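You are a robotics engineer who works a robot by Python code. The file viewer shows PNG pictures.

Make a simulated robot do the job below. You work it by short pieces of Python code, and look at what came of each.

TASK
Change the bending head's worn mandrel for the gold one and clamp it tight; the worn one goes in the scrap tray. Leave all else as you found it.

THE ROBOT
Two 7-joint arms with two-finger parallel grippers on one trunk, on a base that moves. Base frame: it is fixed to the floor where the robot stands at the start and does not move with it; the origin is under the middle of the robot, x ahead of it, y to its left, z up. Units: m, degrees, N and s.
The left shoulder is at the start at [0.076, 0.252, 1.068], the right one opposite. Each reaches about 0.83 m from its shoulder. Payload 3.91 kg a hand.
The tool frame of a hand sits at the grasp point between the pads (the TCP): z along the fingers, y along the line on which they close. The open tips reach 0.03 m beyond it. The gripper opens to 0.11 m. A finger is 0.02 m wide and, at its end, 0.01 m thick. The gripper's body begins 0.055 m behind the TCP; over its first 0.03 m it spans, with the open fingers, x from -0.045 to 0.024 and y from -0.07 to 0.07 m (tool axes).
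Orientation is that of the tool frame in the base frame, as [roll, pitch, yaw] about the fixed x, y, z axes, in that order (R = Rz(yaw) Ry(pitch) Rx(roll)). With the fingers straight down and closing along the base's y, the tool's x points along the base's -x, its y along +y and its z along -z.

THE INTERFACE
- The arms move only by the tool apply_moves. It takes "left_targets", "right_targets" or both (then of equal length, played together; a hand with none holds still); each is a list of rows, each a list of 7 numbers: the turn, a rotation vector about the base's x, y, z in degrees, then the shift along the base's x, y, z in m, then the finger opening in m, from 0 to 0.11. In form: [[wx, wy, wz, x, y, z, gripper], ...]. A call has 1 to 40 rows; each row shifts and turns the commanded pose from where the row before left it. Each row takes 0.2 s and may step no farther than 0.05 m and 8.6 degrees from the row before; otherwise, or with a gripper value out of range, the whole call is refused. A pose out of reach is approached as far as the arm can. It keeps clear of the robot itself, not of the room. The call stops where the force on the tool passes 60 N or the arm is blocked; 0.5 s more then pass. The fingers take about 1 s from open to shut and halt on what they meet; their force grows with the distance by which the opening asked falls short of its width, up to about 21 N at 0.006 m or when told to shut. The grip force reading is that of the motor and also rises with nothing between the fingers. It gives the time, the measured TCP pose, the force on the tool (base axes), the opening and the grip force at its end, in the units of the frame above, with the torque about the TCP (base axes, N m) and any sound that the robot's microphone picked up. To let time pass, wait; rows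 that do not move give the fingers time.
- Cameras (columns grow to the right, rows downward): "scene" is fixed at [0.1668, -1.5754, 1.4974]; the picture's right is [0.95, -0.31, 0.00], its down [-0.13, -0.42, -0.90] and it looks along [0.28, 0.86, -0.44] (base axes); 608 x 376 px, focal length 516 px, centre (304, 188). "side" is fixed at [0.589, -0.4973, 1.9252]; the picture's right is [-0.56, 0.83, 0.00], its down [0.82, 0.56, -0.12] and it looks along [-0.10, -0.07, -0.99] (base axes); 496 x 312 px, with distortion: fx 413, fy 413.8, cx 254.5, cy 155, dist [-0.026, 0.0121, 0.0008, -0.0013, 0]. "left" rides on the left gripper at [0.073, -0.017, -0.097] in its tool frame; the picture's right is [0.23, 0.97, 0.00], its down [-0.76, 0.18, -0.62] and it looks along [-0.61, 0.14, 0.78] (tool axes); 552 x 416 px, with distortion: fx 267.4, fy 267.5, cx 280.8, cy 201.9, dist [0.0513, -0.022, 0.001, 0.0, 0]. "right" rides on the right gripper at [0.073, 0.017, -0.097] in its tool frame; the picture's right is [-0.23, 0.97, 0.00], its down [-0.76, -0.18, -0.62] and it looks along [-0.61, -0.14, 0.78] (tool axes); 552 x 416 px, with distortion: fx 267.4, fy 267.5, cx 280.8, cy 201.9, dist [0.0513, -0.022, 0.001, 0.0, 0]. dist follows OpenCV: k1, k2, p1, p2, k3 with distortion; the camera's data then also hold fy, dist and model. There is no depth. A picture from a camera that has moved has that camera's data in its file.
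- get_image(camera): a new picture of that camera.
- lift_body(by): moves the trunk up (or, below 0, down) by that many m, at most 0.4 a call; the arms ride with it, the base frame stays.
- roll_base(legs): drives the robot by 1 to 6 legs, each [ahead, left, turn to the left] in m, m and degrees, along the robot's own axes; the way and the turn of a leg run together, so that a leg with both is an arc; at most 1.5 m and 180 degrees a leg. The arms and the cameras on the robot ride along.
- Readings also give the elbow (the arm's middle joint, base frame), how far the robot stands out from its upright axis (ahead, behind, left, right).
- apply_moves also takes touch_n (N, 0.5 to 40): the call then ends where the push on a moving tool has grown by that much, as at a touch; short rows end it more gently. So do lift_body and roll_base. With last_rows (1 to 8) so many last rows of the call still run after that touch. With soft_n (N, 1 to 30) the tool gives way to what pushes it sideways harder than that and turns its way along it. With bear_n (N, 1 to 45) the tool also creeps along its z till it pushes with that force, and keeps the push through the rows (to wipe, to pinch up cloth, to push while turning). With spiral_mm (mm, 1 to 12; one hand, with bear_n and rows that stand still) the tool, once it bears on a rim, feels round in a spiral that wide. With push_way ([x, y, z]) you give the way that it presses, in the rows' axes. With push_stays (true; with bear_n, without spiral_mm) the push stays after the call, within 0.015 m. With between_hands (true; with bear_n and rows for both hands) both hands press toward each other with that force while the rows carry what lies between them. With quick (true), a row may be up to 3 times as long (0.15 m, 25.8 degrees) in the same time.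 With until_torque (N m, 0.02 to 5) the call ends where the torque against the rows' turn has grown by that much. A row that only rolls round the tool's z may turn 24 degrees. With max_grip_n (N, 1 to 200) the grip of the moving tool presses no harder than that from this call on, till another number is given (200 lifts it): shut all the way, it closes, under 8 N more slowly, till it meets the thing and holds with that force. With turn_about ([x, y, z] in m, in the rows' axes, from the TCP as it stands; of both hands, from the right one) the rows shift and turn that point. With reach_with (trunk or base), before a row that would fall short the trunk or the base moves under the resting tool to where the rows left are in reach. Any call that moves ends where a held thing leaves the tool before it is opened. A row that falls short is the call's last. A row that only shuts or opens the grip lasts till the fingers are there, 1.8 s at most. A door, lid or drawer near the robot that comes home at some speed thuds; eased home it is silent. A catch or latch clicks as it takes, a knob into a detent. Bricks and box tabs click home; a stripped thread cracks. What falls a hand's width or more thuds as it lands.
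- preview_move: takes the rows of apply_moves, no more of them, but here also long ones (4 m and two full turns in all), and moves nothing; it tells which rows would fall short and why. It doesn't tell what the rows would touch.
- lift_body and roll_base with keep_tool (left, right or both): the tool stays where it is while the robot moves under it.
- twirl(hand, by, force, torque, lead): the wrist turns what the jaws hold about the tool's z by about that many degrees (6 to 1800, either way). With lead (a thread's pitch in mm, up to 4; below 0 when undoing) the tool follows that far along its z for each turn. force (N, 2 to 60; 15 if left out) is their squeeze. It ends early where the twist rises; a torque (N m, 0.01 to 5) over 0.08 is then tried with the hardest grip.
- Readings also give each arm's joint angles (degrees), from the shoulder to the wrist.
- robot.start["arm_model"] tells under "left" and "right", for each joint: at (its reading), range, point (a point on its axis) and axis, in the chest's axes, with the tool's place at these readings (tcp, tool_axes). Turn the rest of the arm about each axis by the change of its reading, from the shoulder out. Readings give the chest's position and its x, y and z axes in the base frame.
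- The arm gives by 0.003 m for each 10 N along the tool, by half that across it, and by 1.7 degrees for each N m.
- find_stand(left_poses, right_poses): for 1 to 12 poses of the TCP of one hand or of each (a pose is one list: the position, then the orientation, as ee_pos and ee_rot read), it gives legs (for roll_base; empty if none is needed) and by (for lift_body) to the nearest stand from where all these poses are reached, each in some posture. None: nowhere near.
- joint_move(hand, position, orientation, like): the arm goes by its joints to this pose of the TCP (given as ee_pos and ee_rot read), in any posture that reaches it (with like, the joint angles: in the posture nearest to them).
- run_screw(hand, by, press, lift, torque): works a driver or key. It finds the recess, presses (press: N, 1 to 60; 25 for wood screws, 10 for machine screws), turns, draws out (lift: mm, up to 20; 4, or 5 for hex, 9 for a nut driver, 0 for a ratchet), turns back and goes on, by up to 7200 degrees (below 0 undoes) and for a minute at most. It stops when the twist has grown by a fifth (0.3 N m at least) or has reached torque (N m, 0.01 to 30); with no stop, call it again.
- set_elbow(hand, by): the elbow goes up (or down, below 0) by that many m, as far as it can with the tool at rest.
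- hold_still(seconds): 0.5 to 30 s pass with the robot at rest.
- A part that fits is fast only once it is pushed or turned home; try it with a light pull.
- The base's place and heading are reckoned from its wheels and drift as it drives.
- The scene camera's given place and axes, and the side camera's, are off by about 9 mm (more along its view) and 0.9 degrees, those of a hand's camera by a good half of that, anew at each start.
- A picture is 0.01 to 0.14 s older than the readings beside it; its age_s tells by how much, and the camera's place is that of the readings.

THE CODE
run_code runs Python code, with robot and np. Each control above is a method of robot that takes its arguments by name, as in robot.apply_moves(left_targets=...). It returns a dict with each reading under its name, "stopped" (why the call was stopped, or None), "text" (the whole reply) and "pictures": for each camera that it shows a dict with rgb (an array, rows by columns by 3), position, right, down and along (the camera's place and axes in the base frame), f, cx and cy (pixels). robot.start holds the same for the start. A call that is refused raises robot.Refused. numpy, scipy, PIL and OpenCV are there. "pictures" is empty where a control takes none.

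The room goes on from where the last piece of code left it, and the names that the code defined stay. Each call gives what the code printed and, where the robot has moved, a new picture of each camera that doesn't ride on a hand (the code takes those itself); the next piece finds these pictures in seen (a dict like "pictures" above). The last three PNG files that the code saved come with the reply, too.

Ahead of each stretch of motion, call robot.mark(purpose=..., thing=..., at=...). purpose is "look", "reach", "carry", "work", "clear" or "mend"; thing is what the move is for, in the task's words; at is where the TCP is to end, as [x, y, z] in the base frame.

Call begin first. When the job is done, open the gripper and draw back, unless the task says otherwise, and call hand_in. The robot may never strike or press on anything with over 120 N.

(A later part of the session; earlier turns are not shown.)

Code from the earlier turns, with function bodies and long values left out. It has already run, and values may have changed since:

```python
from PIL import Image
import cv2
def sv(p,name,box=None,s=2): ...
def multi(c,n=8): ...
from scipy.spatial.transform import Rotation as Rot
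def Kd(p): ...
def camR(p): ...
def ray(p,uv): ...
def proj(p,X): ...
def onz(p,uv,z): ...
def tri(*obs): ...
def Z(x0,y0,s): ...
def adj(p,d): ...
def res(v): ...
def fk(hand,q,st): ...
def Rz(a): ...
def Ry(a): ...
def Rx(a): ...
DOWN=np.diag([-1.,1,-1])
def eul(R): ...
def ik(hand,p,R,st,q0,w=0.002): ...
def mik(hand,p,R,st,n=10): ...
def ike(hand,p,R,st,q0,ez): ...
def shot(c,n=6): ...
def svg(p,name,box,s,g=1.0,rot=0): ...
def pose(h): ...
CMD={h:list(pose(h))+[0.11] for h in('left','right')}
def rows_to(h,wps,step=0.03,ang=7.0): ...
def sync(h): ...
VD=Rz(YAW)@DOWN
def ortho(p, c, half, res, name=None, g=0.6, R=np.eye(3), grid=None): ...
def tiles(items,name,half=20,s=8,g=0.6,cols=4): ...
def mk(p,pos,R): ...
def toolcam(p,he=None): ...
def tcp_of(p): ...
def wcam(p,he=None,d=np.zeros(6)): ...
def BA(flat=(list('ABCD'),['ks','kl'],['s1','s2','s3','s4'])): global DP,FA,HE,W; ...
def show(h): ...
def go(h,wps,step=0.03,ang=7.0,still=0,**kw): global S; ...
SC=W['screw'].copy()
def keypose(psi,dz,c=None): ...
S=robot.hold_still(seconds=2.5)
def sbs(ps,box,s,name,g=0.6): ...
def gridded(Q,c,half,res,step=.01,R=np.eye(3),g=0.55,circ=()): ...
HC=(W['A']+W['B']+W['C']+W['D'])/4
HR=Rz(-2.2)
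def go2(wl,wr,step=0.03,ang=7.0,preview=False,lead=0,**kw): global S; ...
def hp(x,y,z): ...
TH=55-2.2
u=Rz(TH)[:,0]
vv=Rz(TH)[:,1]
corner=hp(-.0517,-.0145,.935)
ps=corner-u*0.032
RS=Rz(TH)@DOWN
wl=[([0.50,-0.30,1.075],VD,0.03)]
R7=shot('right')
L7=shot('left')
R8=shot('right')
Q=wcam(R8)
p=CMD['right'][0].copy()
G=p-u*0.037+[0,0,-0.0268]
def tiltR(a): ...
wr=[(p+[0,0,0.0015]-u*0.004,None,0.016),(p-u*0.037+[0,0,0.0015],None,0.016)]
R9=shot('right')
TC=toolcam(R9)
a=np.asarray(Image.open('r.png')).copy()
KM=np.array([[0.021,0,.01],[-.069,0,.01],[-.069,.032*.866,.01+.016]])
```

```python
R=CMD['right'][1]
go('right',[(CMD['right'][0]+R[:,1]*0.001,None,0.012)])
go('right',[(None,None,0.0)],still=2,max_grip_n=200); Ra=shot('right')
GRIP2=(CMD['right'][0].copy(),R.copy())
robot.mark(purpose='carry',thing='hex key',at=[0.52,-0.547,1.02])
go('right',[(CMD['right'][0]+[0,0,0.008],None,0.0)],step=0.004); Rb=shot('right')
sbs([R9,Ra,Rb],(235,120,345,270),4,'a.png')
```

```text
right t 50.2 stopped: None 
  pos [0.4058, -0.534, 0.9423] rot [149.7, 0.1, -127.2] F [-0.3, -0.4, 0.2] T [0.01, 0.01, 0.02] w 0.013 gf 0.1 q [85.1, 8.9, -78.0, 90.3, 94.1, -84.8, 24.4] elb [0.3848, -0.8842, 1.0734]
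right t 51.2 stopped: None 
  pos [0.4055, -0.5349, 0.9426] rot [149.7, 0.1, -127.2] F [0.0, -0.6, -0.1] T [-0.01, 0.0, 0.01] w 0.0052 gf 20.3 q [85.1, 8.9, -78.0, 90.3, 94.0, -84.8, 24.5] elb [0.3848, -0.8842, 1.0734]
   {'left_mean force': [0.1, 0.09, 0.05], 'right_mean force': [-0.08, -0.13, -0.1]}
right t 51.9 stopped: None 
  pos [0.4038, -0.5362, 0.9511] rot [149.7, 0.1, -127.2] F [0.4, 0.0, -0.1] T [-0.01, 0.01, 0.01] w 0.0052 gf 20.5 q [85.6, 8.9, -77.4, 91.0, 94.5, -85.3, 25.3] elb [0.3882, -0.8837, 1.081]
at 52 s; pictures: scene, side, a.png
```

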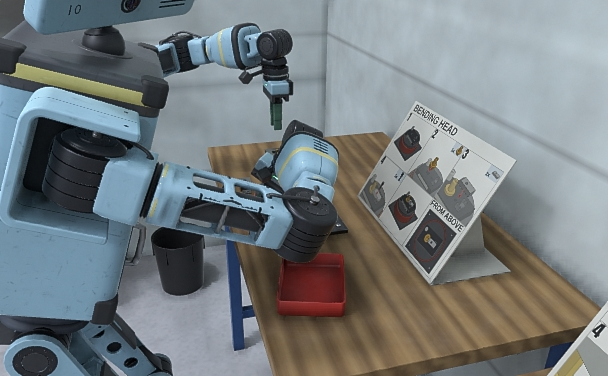

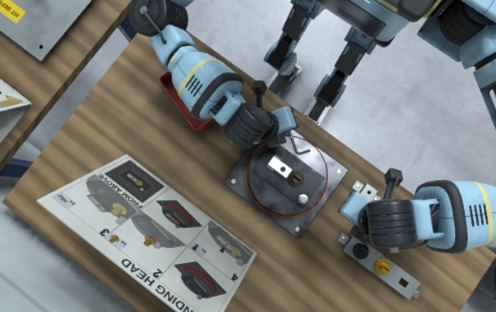

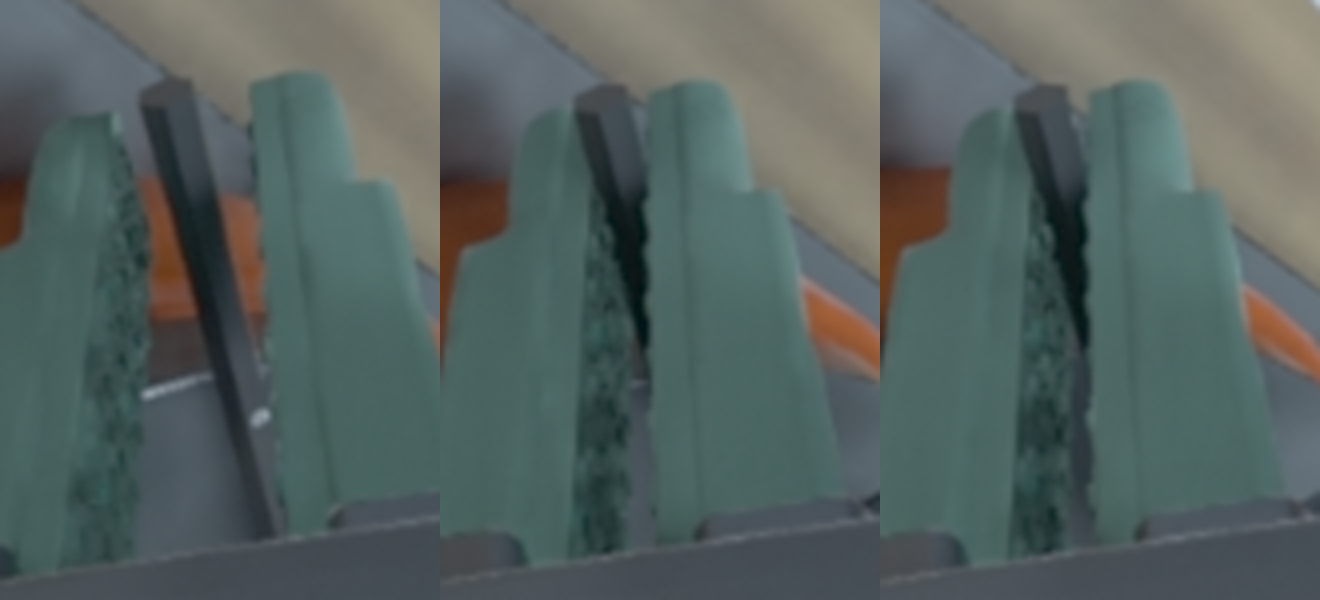

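```python
TIP=np.array([-0.0715,0.0277,0.026])
def KR(th,a=-60): return Rz(th)@Rx(a)@DOWN
def keypose(th,dz,c=None):
    R=KR(th); c=SC if c is None else c
    return c+[0,0,dz]-R@TIP,R
pA,RA=keypose(120,0.010); print(pA)
p=CMD['right'][0]
wr=[(p+[0,-0.005,0.04],None,0),([0.46,-0.58,1.04],KR(95,-15),0),(pA+[0.003,-0.012,0.015],RA,0),(pA,RA,0)]
wl=[(SC+[0,0.095,0.055],VD,0.03)]
for ez in(1.1,):
  q=np.array(S['right_joint angles'])
  for n,(pp,R) in [(i,w[:2]) for i,w in enumerate(wr) if i]+[(t,keypose(t,-.004)) for t in(120,135,150,165,180,195,210)]:
    q,e,el=ike('right',np.array(pp),R,S,q,ez); print(ez,n,q.round(0),round(e,4),el,pp+R@TIP)
go2(wl,wr,step=0.02,lead=16,preview=True)
```

```text
[ 0.5229 -0.5497  1.0221]
1.1 1 [  88.    5.  -66.  106.   58. -114.  -10.] 0.0 [ 0.3926 -0.8664  1.1   ] [ 0.4338 -0.5105  1.0077]
1.1 2 [ 89.  20. -84. 118.  18. -72. -20.] 0.0 [ 0.3792 -0.9509  1.1   ] [ 0.4976 -0.4955  1.0002]
1.1 3 [ 89.  19. -87. 116.  16. -72. -17.] 0.0 [ 0.3822 -0.9401  1.1   ] [ 0.4946 -0.4835  0.9852]
1.1 120 [ 90.  19. -90. 115.  14. -70. -15.] 0.0 [ 0.3821 -0.9406  1.1   ] [ 0.4946 -0.4835  0.9712]
1.1 135 [ 89.  22. -87. 110.  24. -51. -32.] 0.0 [ 0.3758 -0.9616  1.1   ] [ 0.4946 -0.4835  0.9712]
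1.1 150 [ 89.  23. -84. 102.  46. -36. -60.] 0.0 [ 0.3753 -0.963   1.1   ] [ 0.4946 -0.4835  0.9712]
1.1 165 [  89.   19.  -81.   91.   81.  -33. -102.] 0.0 [ 0.3808 -0.9454  1.1   ] [ 0.4946 -0.4835  0.9712]
1.1 180 [  89.   13.  -78.   76.  108.  -43. -137.] 0.0 [ 0.3887 -0.9093  1.1   ] [ 0.4946 -0.4835  0.9712]
1.1 195 [  89.    3.  -72.   58.  117.  -61. -158.] 0.0 [ 0.3926 -0.8529  1.1   ] [ 0.4946 -0.4835  0.9712]
1.1 210 [  84.  -15.  -40.   35.   90.  -89. -172.] 0.0235 [ 0.3752 -0.7587  1.0972] [ 0.4946 -0.4835  0.9712]
37 every row is in reach
at 52 s; pictures: scene, side
```

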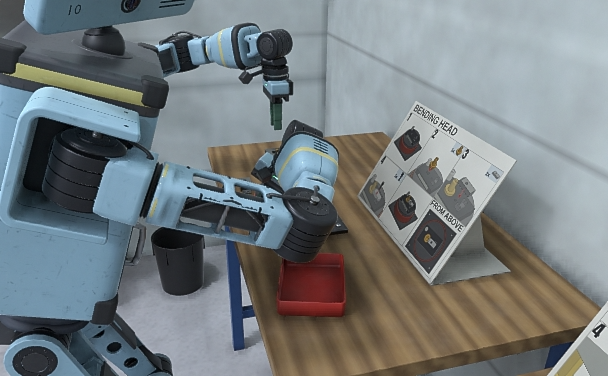

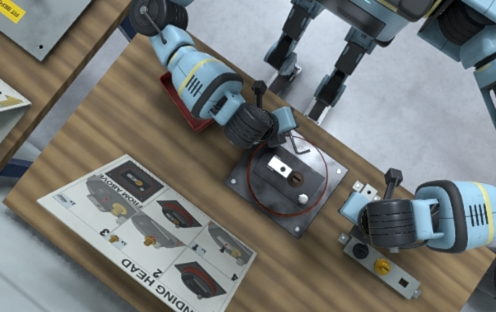

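```python
go2(wl,wr,step=0.02,lead=-16)
L10=shot('left'); sv(L10,'l.png'); R10=shot('right'); sv(R10,'r.png')
def tool_pts(h,P,src=None):
    p,R=src if src is not None else pose(h); return np.atleast_2d(P)@R.T+p
KM=np.array([[0.0185,0,.01],[-.0715,0,.01],TIP])
Q=wcam(L10); print(proj(Q,tool_pts('right',KM,tcp_of(R10))),proj(Q,SC))
svg(L10,'a.png',(40,60,180,180),8,0.55)
```

```text
left t 56.6 stopped: None 
  pos [0.4956, -0.3836, 1.0318] rot [-179.8, 0.2, 177.8] F [-0.8, 0.1, 1.3] T [-0.04, 0.03, -0.01] w 0.0303 gf 0.1 q [104.4, 48.6, -82.0, 110.7, 89.1, -95.3, 60.3] elb [0.3237, -0.128, 1.1938]
right t 56.6 stopped: None 
  pos [0.5205, -0.5492, 1.0234] rot [-120.2, -0.2, -60.1] F [-1.0, 0.8, 0.5] T [0.01, 0.02, 0.02] w 0.0052 gf 21.0 q [101.6, 17.9, -99.0, 116.5, 18.7, -68.8, -4.5] elb [0.4007, -0.9389, 1.1609]
[[-85.8323 193.7723]
 [ 53.7808 138.4243]
 [ 94.734  110.7792]] [104.6721 106.377 ]
at 57 s; pictures: scene, side, l.png, r.png, a.png
```

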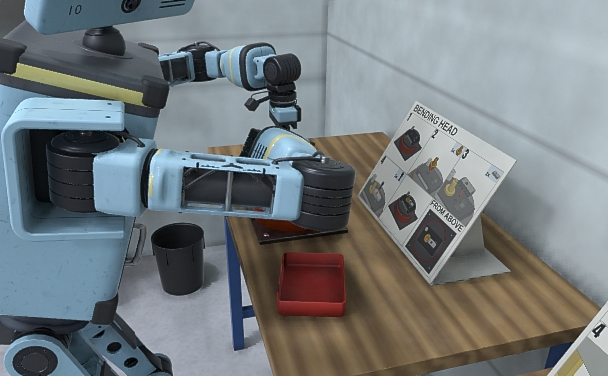

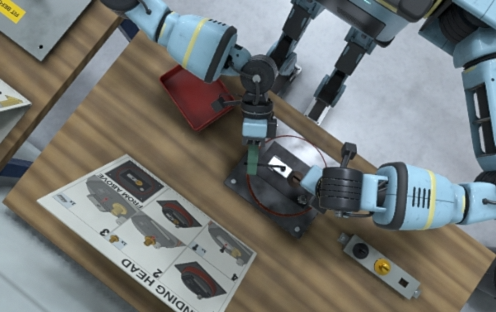

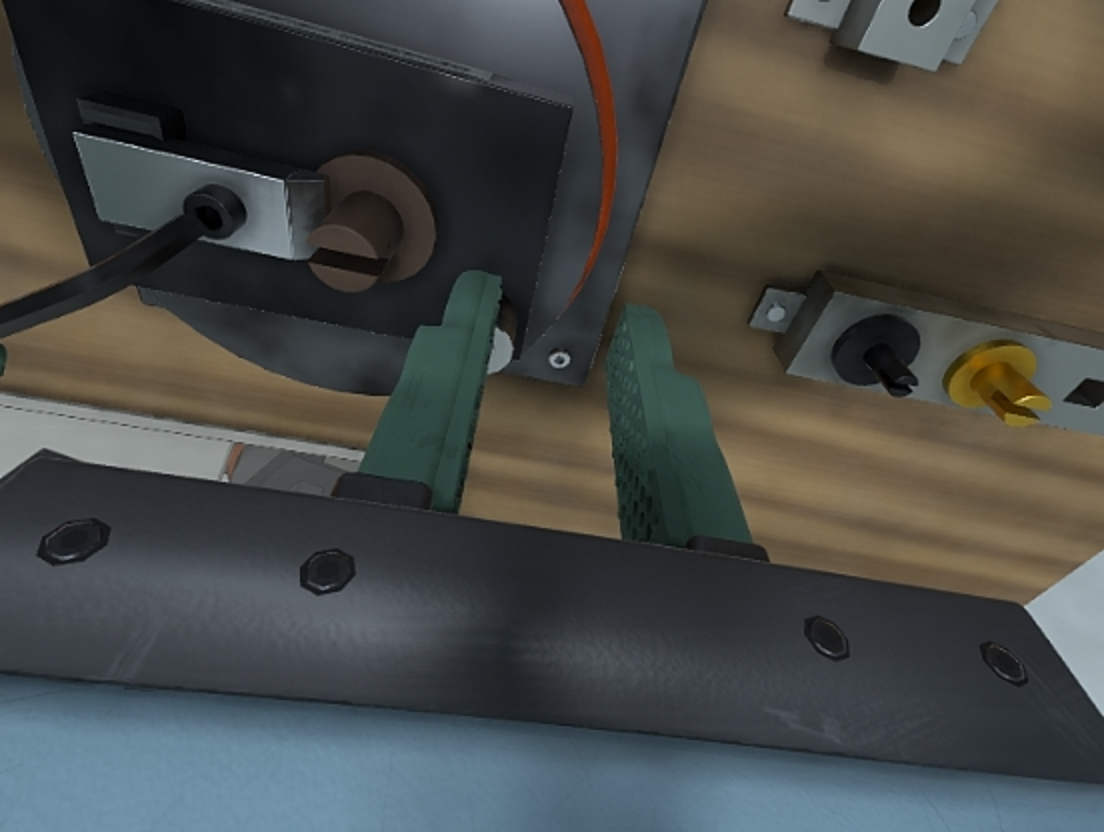

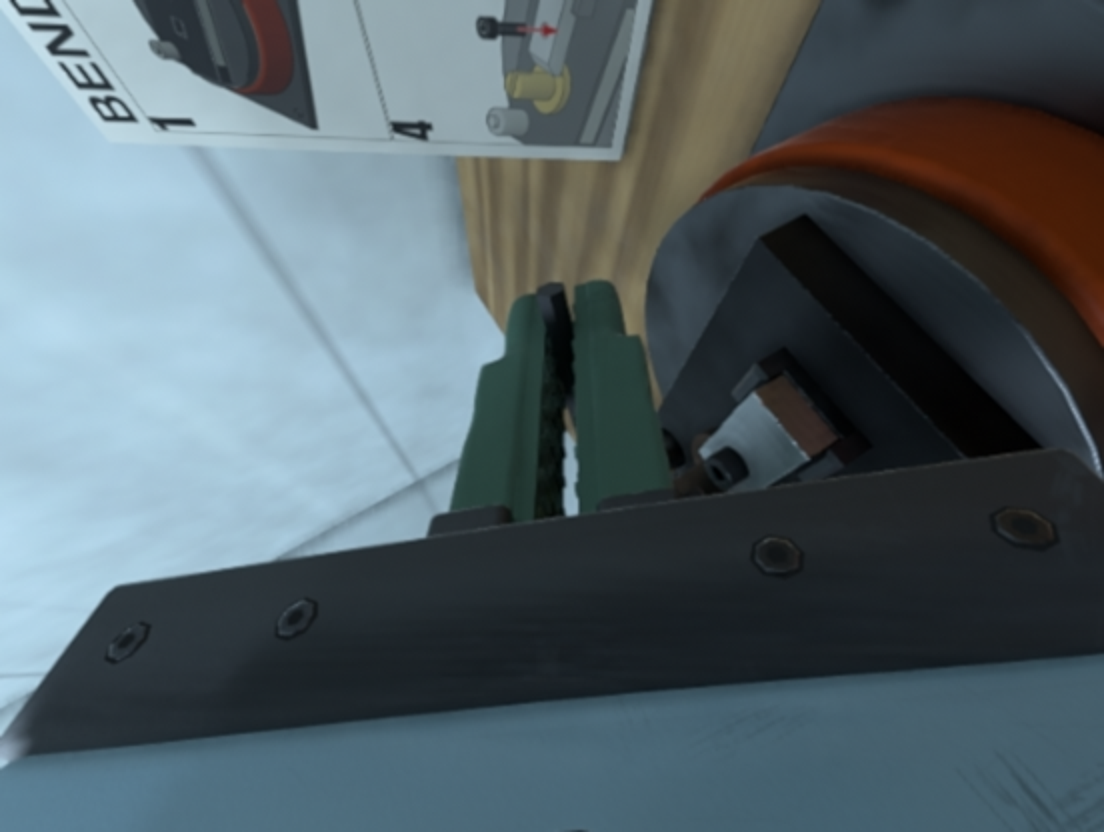

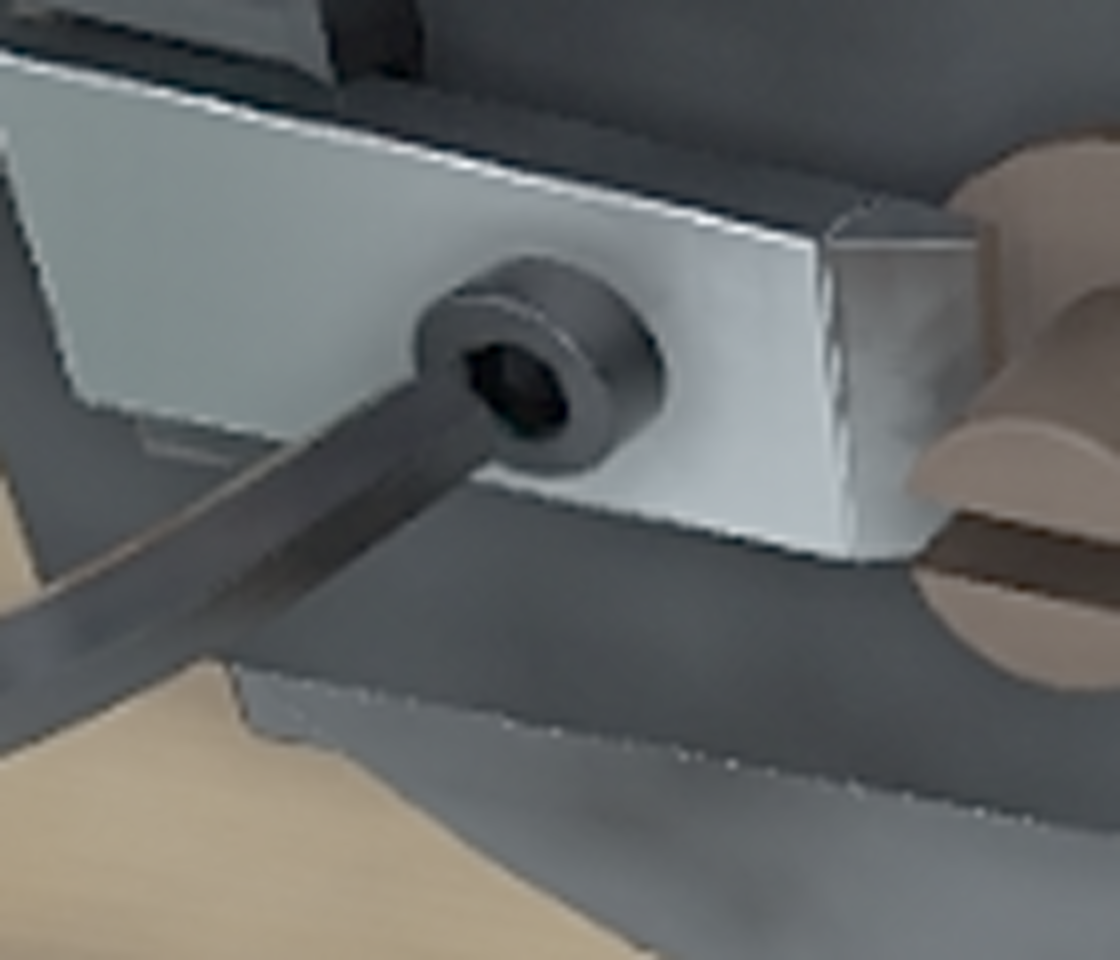

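```python
def circle(c,r,n=48,a0=0):
    t=np.radians(a0)+np.arange(n+1)*2*np.pi/n; return np.array(c)+np.c_[r*np.cos(t),r*np.sin(t),0*t]
def keylines(p,R,off=np.zeros(3)):
    ex=np.array([1.,0,0]); es=np.array([0,.866,.5]); en=np.cross(ex,es); C=TIP-es*.032; rb=.011; r=.00346; out=[]; ring=[]
    for k in range(6):
        a,b=r*np.cos(k*np.pi/3),r*np.sin(k*np.pi/3); cc=C+ex*rb+es*rb
        P=[TIP-ex*a+en*b]+[cc-(rb+a)*(ex*np.cos(t)+es*np.sin(t))+en*b for t in np.linspace(0,np.pi/2,8)]+[C+ex*.09-es*a+en*b]
        out.append(np.array(P)@R.T+p+off); ring.append(out[-1][0])
    return out+[np.array(ring+ring[:1])]
def over(Q,c,half,s,lines,g=0.5,hi=255,duv=(0,0),alpha=.5):
    u0,v0=[int(round(x))-half for x in proj(Q,c)]
    a=np.pad(np.asarray(Q['rgb'],float),((200,200),(200,200),(0,0)))[v0+200:v0+200+2*half,u0+200:u0+200+2*half]
    a=np.clip(cv2.resize(255*(np.clip(a/hi,0,1))**g,None,fx=s,fy=s,interpolation=cv2.INTER_CUBIC),0,255).astype(np.uint8); b=a.copy()
    for P,col in lines:
        uv=(np.atleast_2d(proj(Q,P))+duv-[u0,v0])*s-.5
        cv2.polylines(b,[np.round(uv*16).astype(np.int32)],False,col,1,cv2.LINE_AA,4)
    return np.hstack([a,cv2.addWeighted(a,1-alpha,b,alpha,0)])
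def screwlines(c,hexa): return [(circle(c,.0065),(0,255,0)),(circle(c-[0,0,.008],.0065),(0,255,0)),(circle(c,.00355,6,hexa),(255,255,0))]
L10=shot('left',16); R10=shot('right',16)
QL=wcam(L10);QR=wcam(R10); p,R=tcp_of(R10); print(p,p+R@TIP-SC)
ln=screwlines(SC,0)+[(l,(255,0,0)) for l in keylines(p,R)]
Image.fromarray(np.vstack([over(QL,SC+[0,0,.005],30,11,ln,hi=130),over(QR,SC+[0,0,.005],30,11,ln,hi=100)])).save('a.png')
c=onz(QL,Z(40,60,8)(515,390),SC[2]); print(c)
a=ortho(QL,c,.008,.00003,g=.5); Image.fromarray(np.clip(a*2.,0,255).astype(np.uint8)).save('b.png')
```

```text
[ 0.5208 -0.5487  1.0235] [-0.0019  0.001   0.0111]
[ 0.496  -0.4839  0.9752]
at 57 s; pictures: a.png, b.png
```

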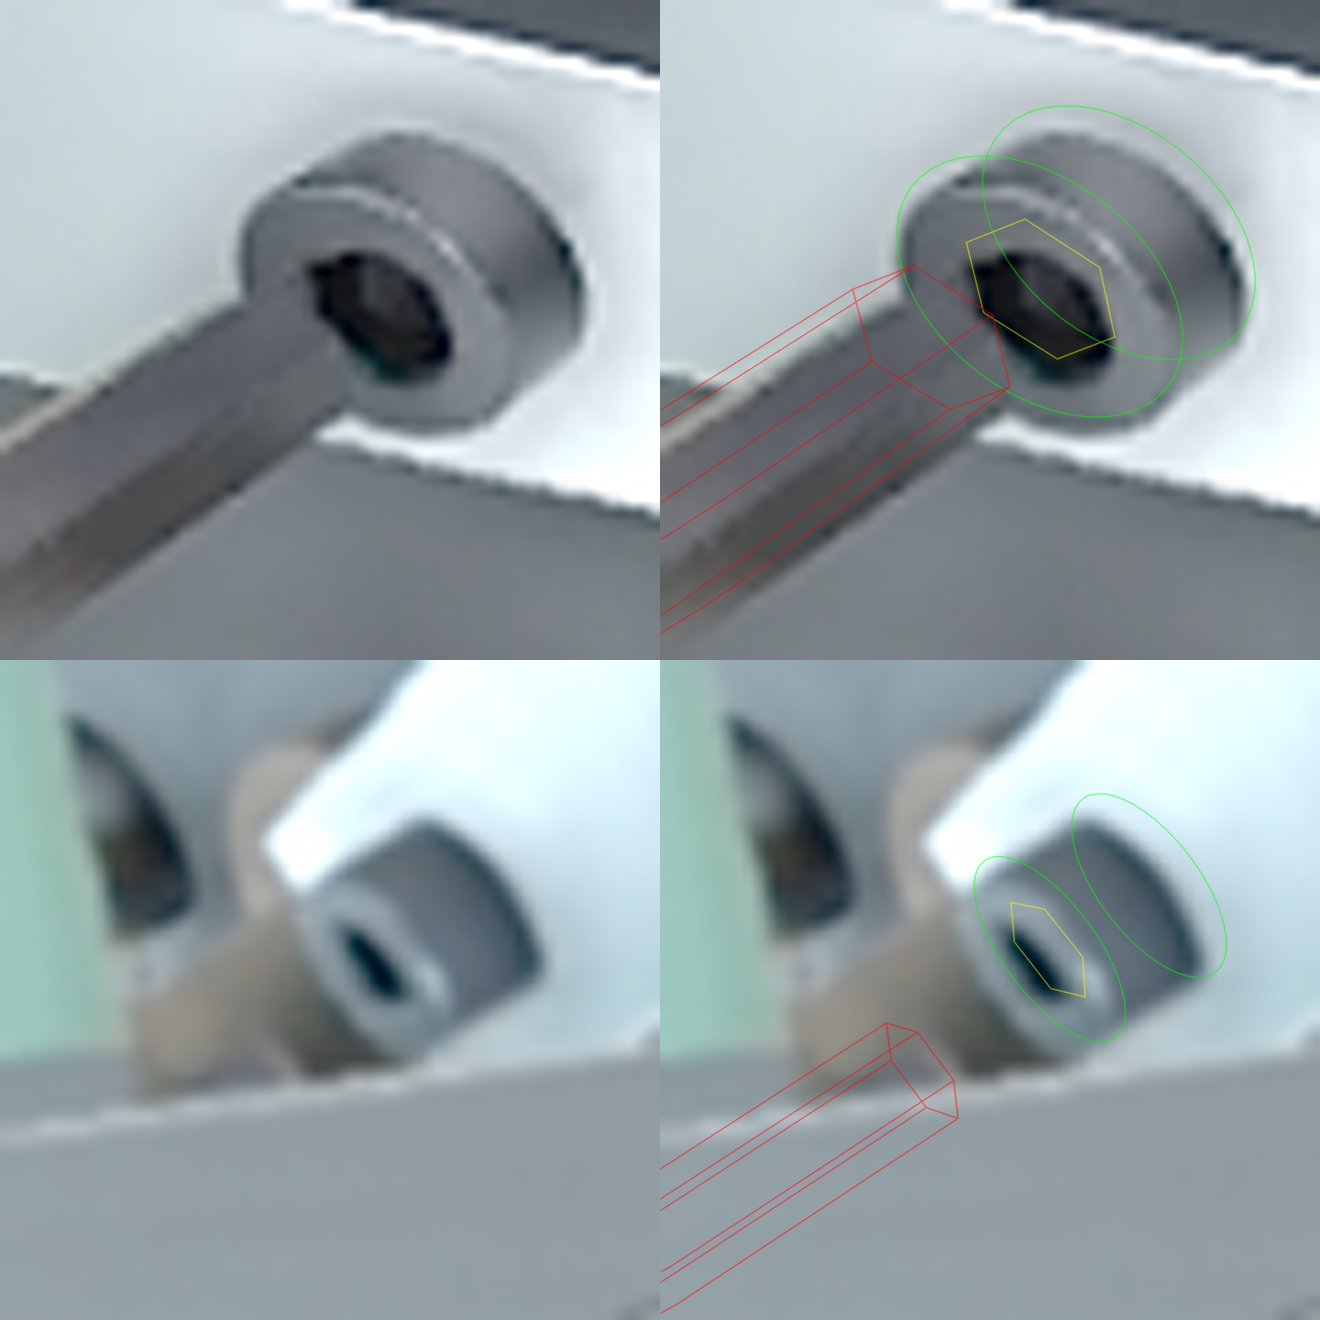

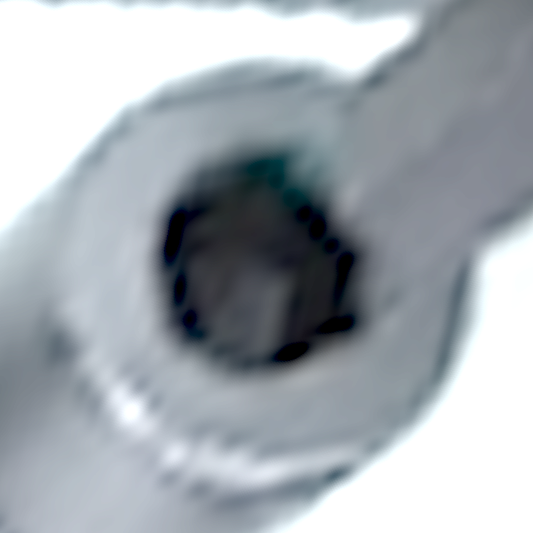

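```python
robot.mark(purpose='work',thing='clamp screw',at=list(map(float,keypose(120,-.004)[0])))
go('right',[(CMD['right'][0]+[.0008,-.0006,-.0065],None,0)],step=0.003,still=2)
def look(c=None,hexa=0,half=30,s=11,name='a.png'):
    global La,Ra,QL,QR
    c=SC if c is None else c
    La=shot('left',16); Ra=shot('right',16); QL=wcam(La);QR=wcam(Ra); p,R=tcp_of(Ra); print('tip-sc',p+R@TIP-c,'cmd',CMD['right'][0]+CMD['right'][1]@TIP-c)
    ln=screwlines(c,hexa)+[(l,(255,0,0)) for l in keylines(p,R)]
    Image.fromarray(np.vstack([over(QL,c+[0,0,.005],half,s,ln,hi=130),over(QR,c+[0,0,.005],half,s,ln,hi=100)])).save(name)
SC=np.array([0.4950,-0.4830,0.9765]); look()
```

```text
right t 57.7 stopped: None 
  pos [0.5221, -0.5498, 1.0165] rot [-120.3, -0.1, -60.1] F [-0.1, -0.3, -0.5] T [0.03, 0.02, -0.01] w 0.0052 gf 20.8 q [101.0, 17.9, -99.3, 116.0, 17.9, -68.3, -4.4] elb [0.3973, -0.9378, 1.1555]
   {'left_mean force': [-0.21, -0.35, -0.19], 'right_mean force': [0.22, 0.28, -0.02]}
tip-sc [-0.0009 -0.0005  0.0038] cmd [ 0.0004 -0.0011  0.0022]
at 58 s; pictures: scene, side, a.png
```

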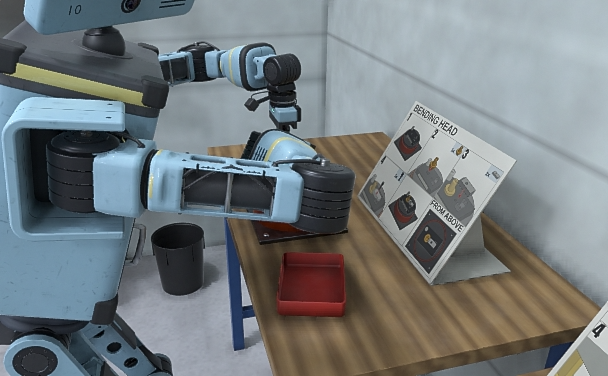

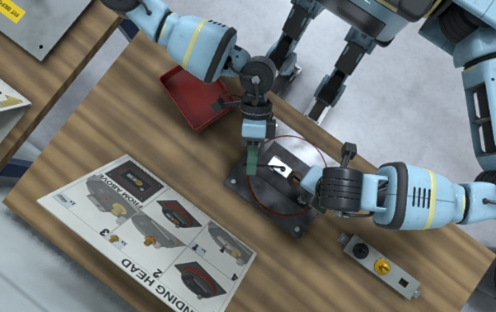

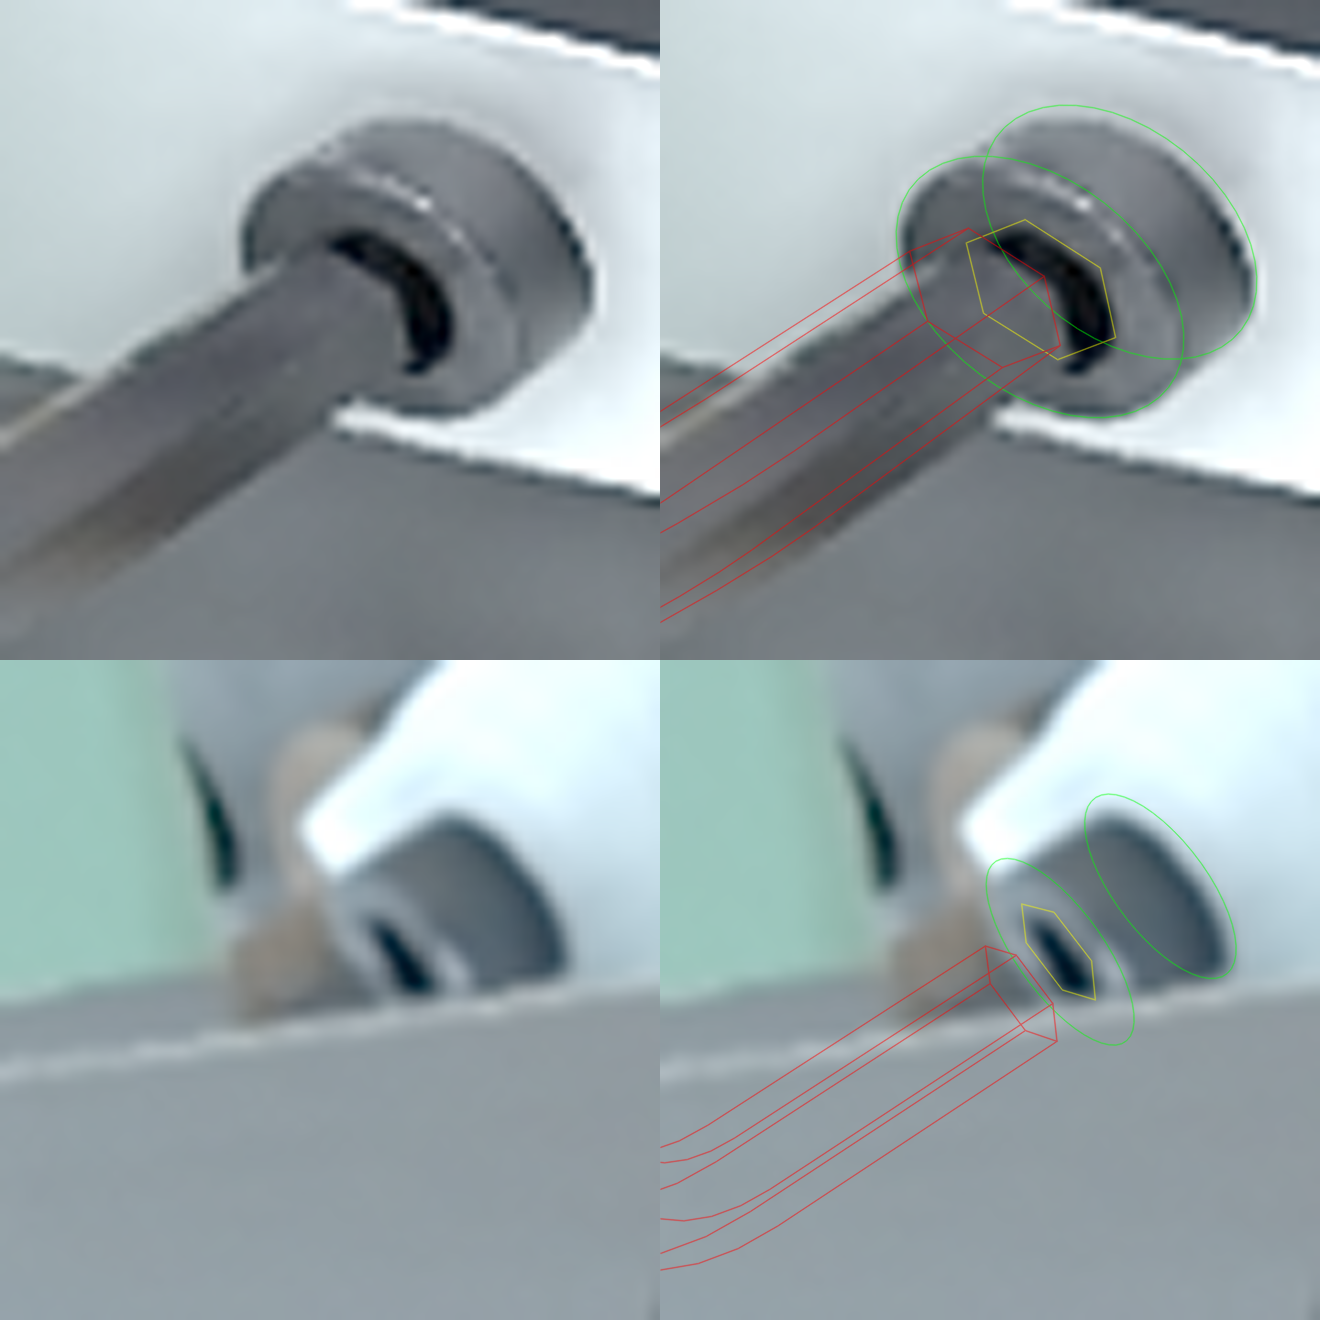

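```python
go('right',[(CMD['right'][0]+[.0011,-.0007,-.001],None,0)])
go('right',[(CMD['right'][0]+[0,0,-.010],None,0)],step=0.0008,touch_n=2.5)
look()
```

```text
right t 58.1 stopped: None 
  pos [0.5238, -0.5501, 1.0145] rot [-120.3, -0.1, -60.1] F [0.6, -0.2, -0.4] T [0.01, -0.01, -0.01] w 0.0052 gf 20.8 q [100.9, 18.0, -99.4, 115.8, 17.8, -68.0, -4.5] elb [0.3988, -0.9347, 1.1542]
right t 61.0 stopped: stopped in row 12 (right hand): the force on the tool changed by as much as was asked; the commanded pose now lies on the row's line, as far along as the tool got 
  pos [0.5229, -0.551, 1.0077] rot [-119.9, -0.2, -60.0] F [0.1, 1.5, 0.7] T [0.09, 0.02, -0.03] w 0.0052 gf 20.9 q [99.8, 17.9, -99.9, 115.5, 16.1, -67.8, -4.2] elb [0.3994, -0.9383, 1.1474]
tip-sc [ 0.0005 -0.0009 -0.0049] cmd [ 0.0015 -0.0018 -0.0058]
at 61 s; pictures: scene, side, a.png
```

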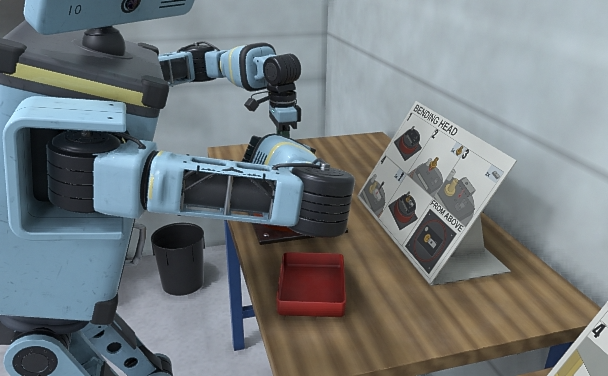

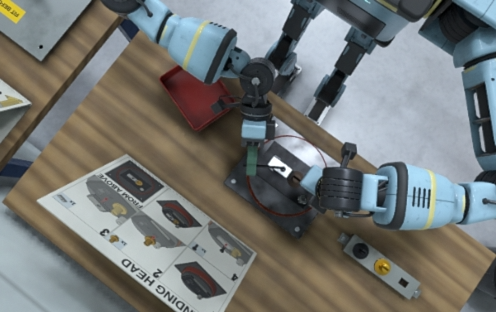

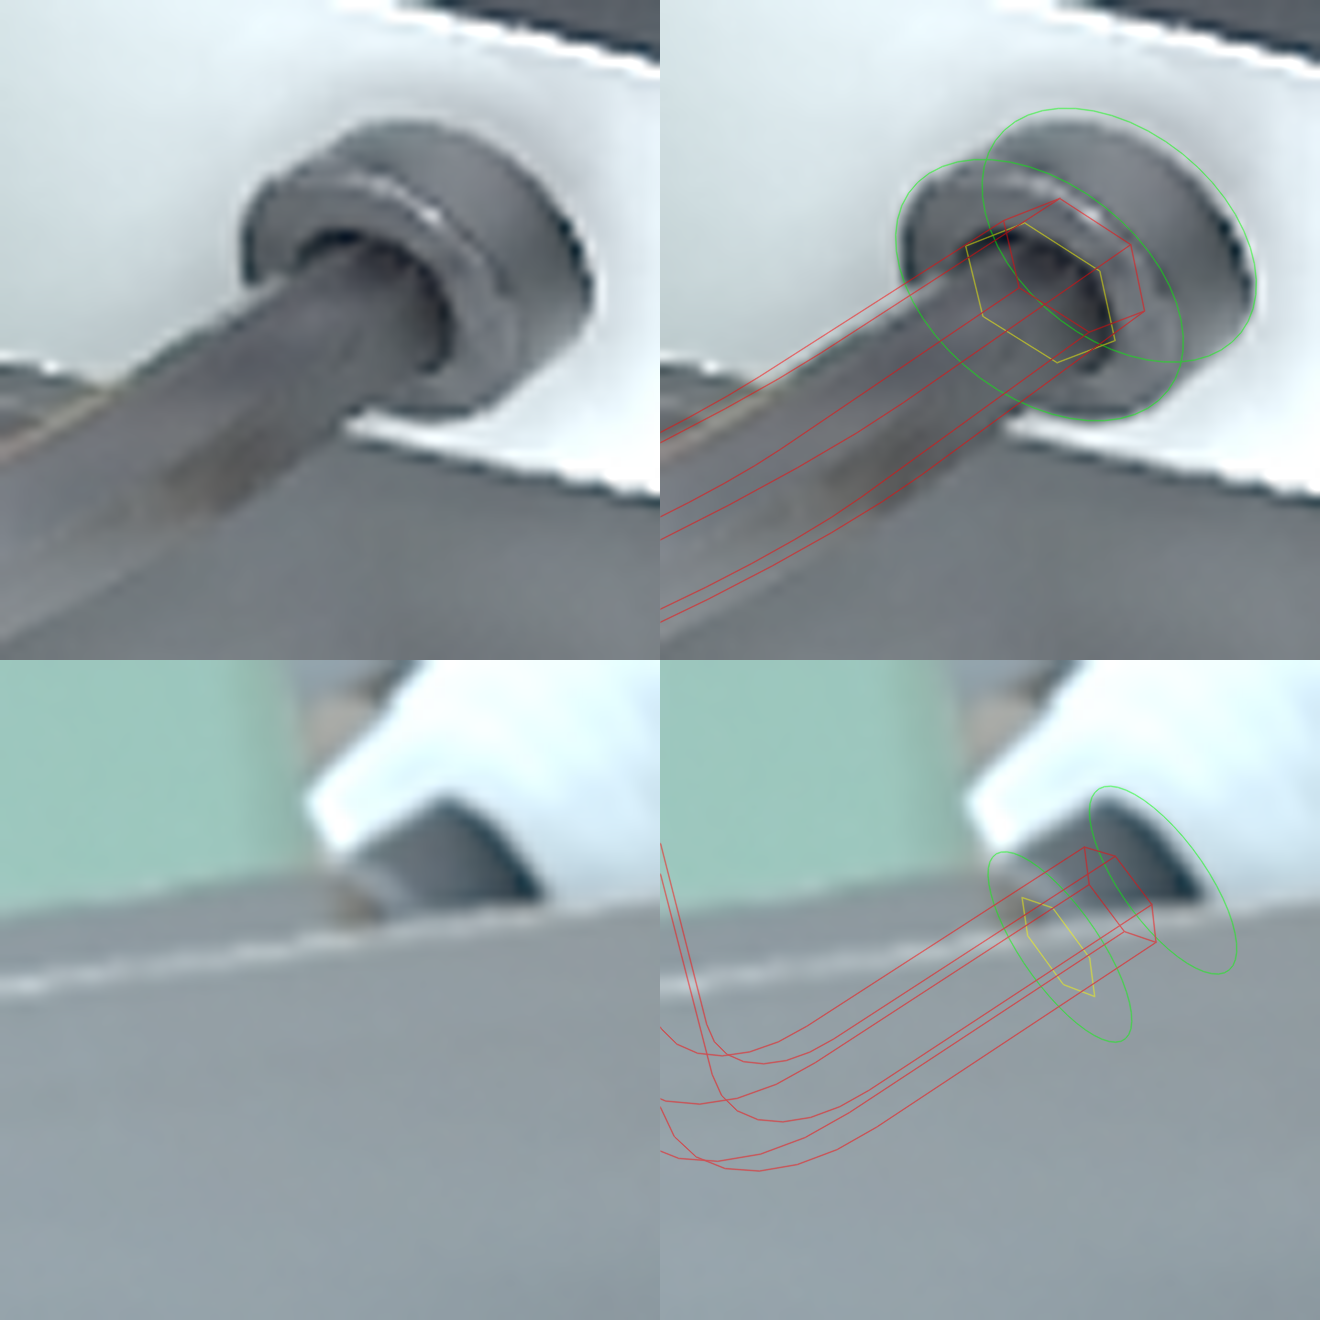

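```python
TQ=[]
def tq():
    p,R=pose('right'); F=np.array(S.get('right_mean force',S['right_ft_force'])); T=np.array(S['right_ft_torque'])
    M=T+np.cross(-(R@TIP),F); th=np.degrees(np.arctan2(-R[1,0],-R[0,0]))%360
    print('th %.1f M'%th,M.round(2),'F',F,'Ttcp',T,'w',S['right_width'],'tip',((p+R@TIP-SC)*1000).round(1),S['stopped'] or '',{k:v for k,v in S.items() if 'sound' in k or 'heard' in k} or '')
    TQ.append((th,M[2])); return M[2]
def turn(d,per=1.5,dz=0,**kw):
    global S
    p,R,g=CMD['right']; c=p+R@TIP; n=int(np.ceil(abs(d)/per)); w=[]
    for i in range(1,n+1):
        Ri=Rz(d*i/n)@R; w.append((c+[0,0,dz*i/n]-Ri@TIP,Ri,0))
    rows,end=rows_to('right',w,ang=8.5); S=robot.apply_moves(right_targets=rows,**kw); CMD['right']=end
    if S['stopped']: sync('right')
    return tq()
for i in range(4):
    m=turn(3)
    if abs(m)>1.5 or S['stopped']: break
look()
```

```text
th 122.8 M [-0.01 -0.04 -0.07] F [ 0.   1.4 -0.1] Ttcp [ 0.04 -0.04 -0.11] w 0.0052 tip [ 0.6 -0.7 -5. ]  
th 126.0 M [-0.16 -0.11 -0.1 ] F [-1.7  2.1  0.7] Ttcp [-0.04 -0.02 -0.07] w 0.0052 tip [-0.2 -1.5 -6.7]  
th 129.0 M [ 0.03 -0.08 -0.1 ] F [-2.6  0.5 -0.9] Ttcp [-0.01 -0.02  0.04] w 0.0052 tip [-0.1 -0.8 -6. ]  
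th 132.0 M [-0.02 -0.06 -0.07] F [-2.3  1.9 -1.2] Ttcp [-0.02 -0.02 -0.01] w 0.0052 tip [ 0.8 -0.2 -5.4]  
tip-sc [ 0.0012 -0.0004 -0.004 ] cmd [ 0.0015 -0.0018 -0.0058]
at 64 s; pictures: scene, side, a.png
```

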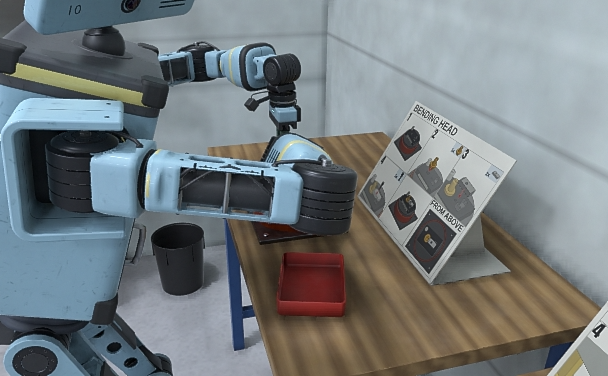

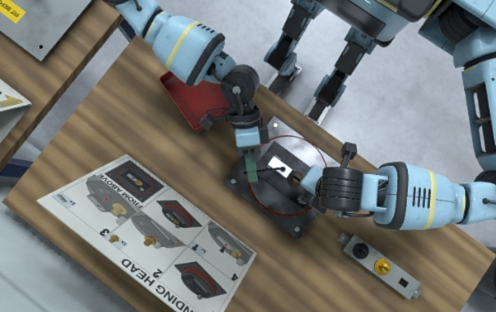

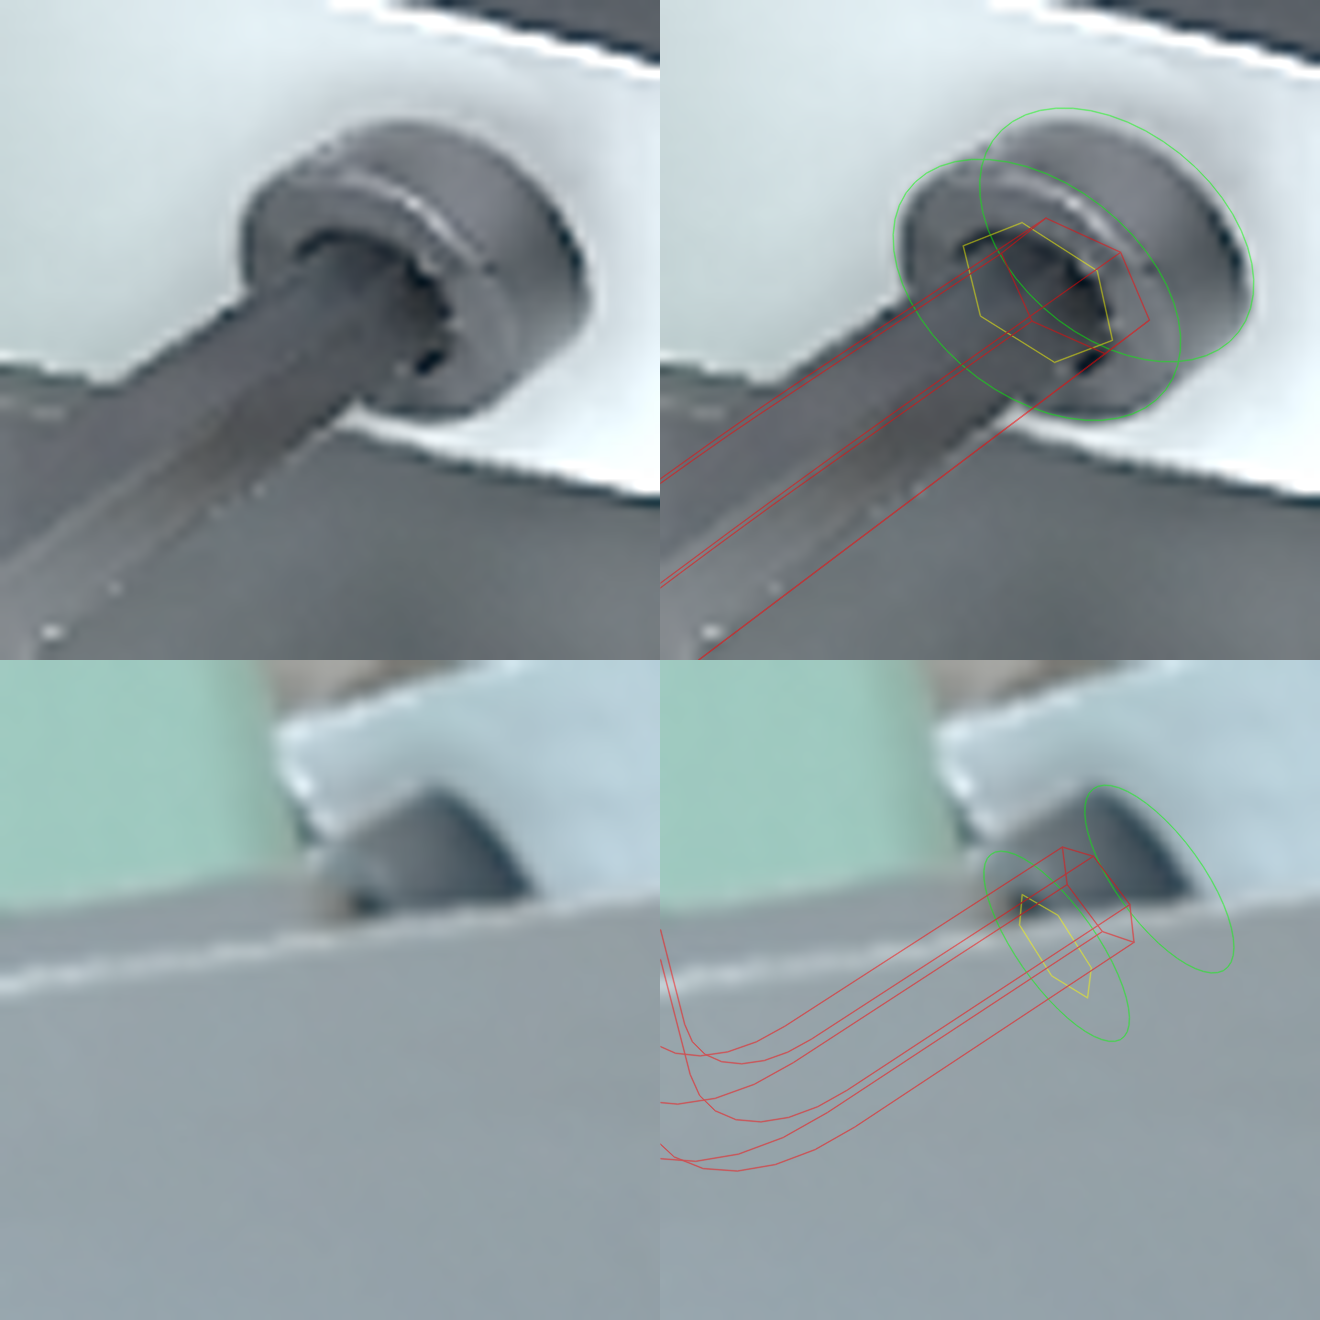

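```python
for i in range(4):
    m=turn(4,per=2)
    if abs(m)>1.2 or S['stopped']: break
look(); sv(La,'l.png'); sbs([Rb,Ra],(235,120,345,270),4,'b.png')
```

```text
th 135.9 M [-0.12 -0.12 -0.05] F [-1.8  2.   0. ] Ttcp [-0.05 -0.05 -0.04] w 0.0052 tip [-0.6  0.3 -4.9]  
th 140.2 M [-0.02 -0.07 -0.09] F [-2.2  0.7 -0.1] Ttcp [ 0.    0.01 -0.01] w 0.0052 tip [-0.  -1.4 -5.1]  
th 144.2 M [0.02 0.03 0.01] F [-0.2  0.6 -0.6] Ttcp [ 0.01  0.01 -0.01] w 0.0052 tip [ 0.  -0.8 -4.9]  
th 147.9 M [ 0.   -0.02 -0.04] F [-0.2 -1.4 -0.7] Ttcp [-0.08 -0.05  0.05] w 0.0052 tip [-0.4 -0.9 -4.6]  
tip-sc [ 0.0004  0.0001 -0.0044] cmd [ 0.0015 -0.0018 -0.0058]
at 67 s; pictures: scene, side, a.png, l.png, b.png
```

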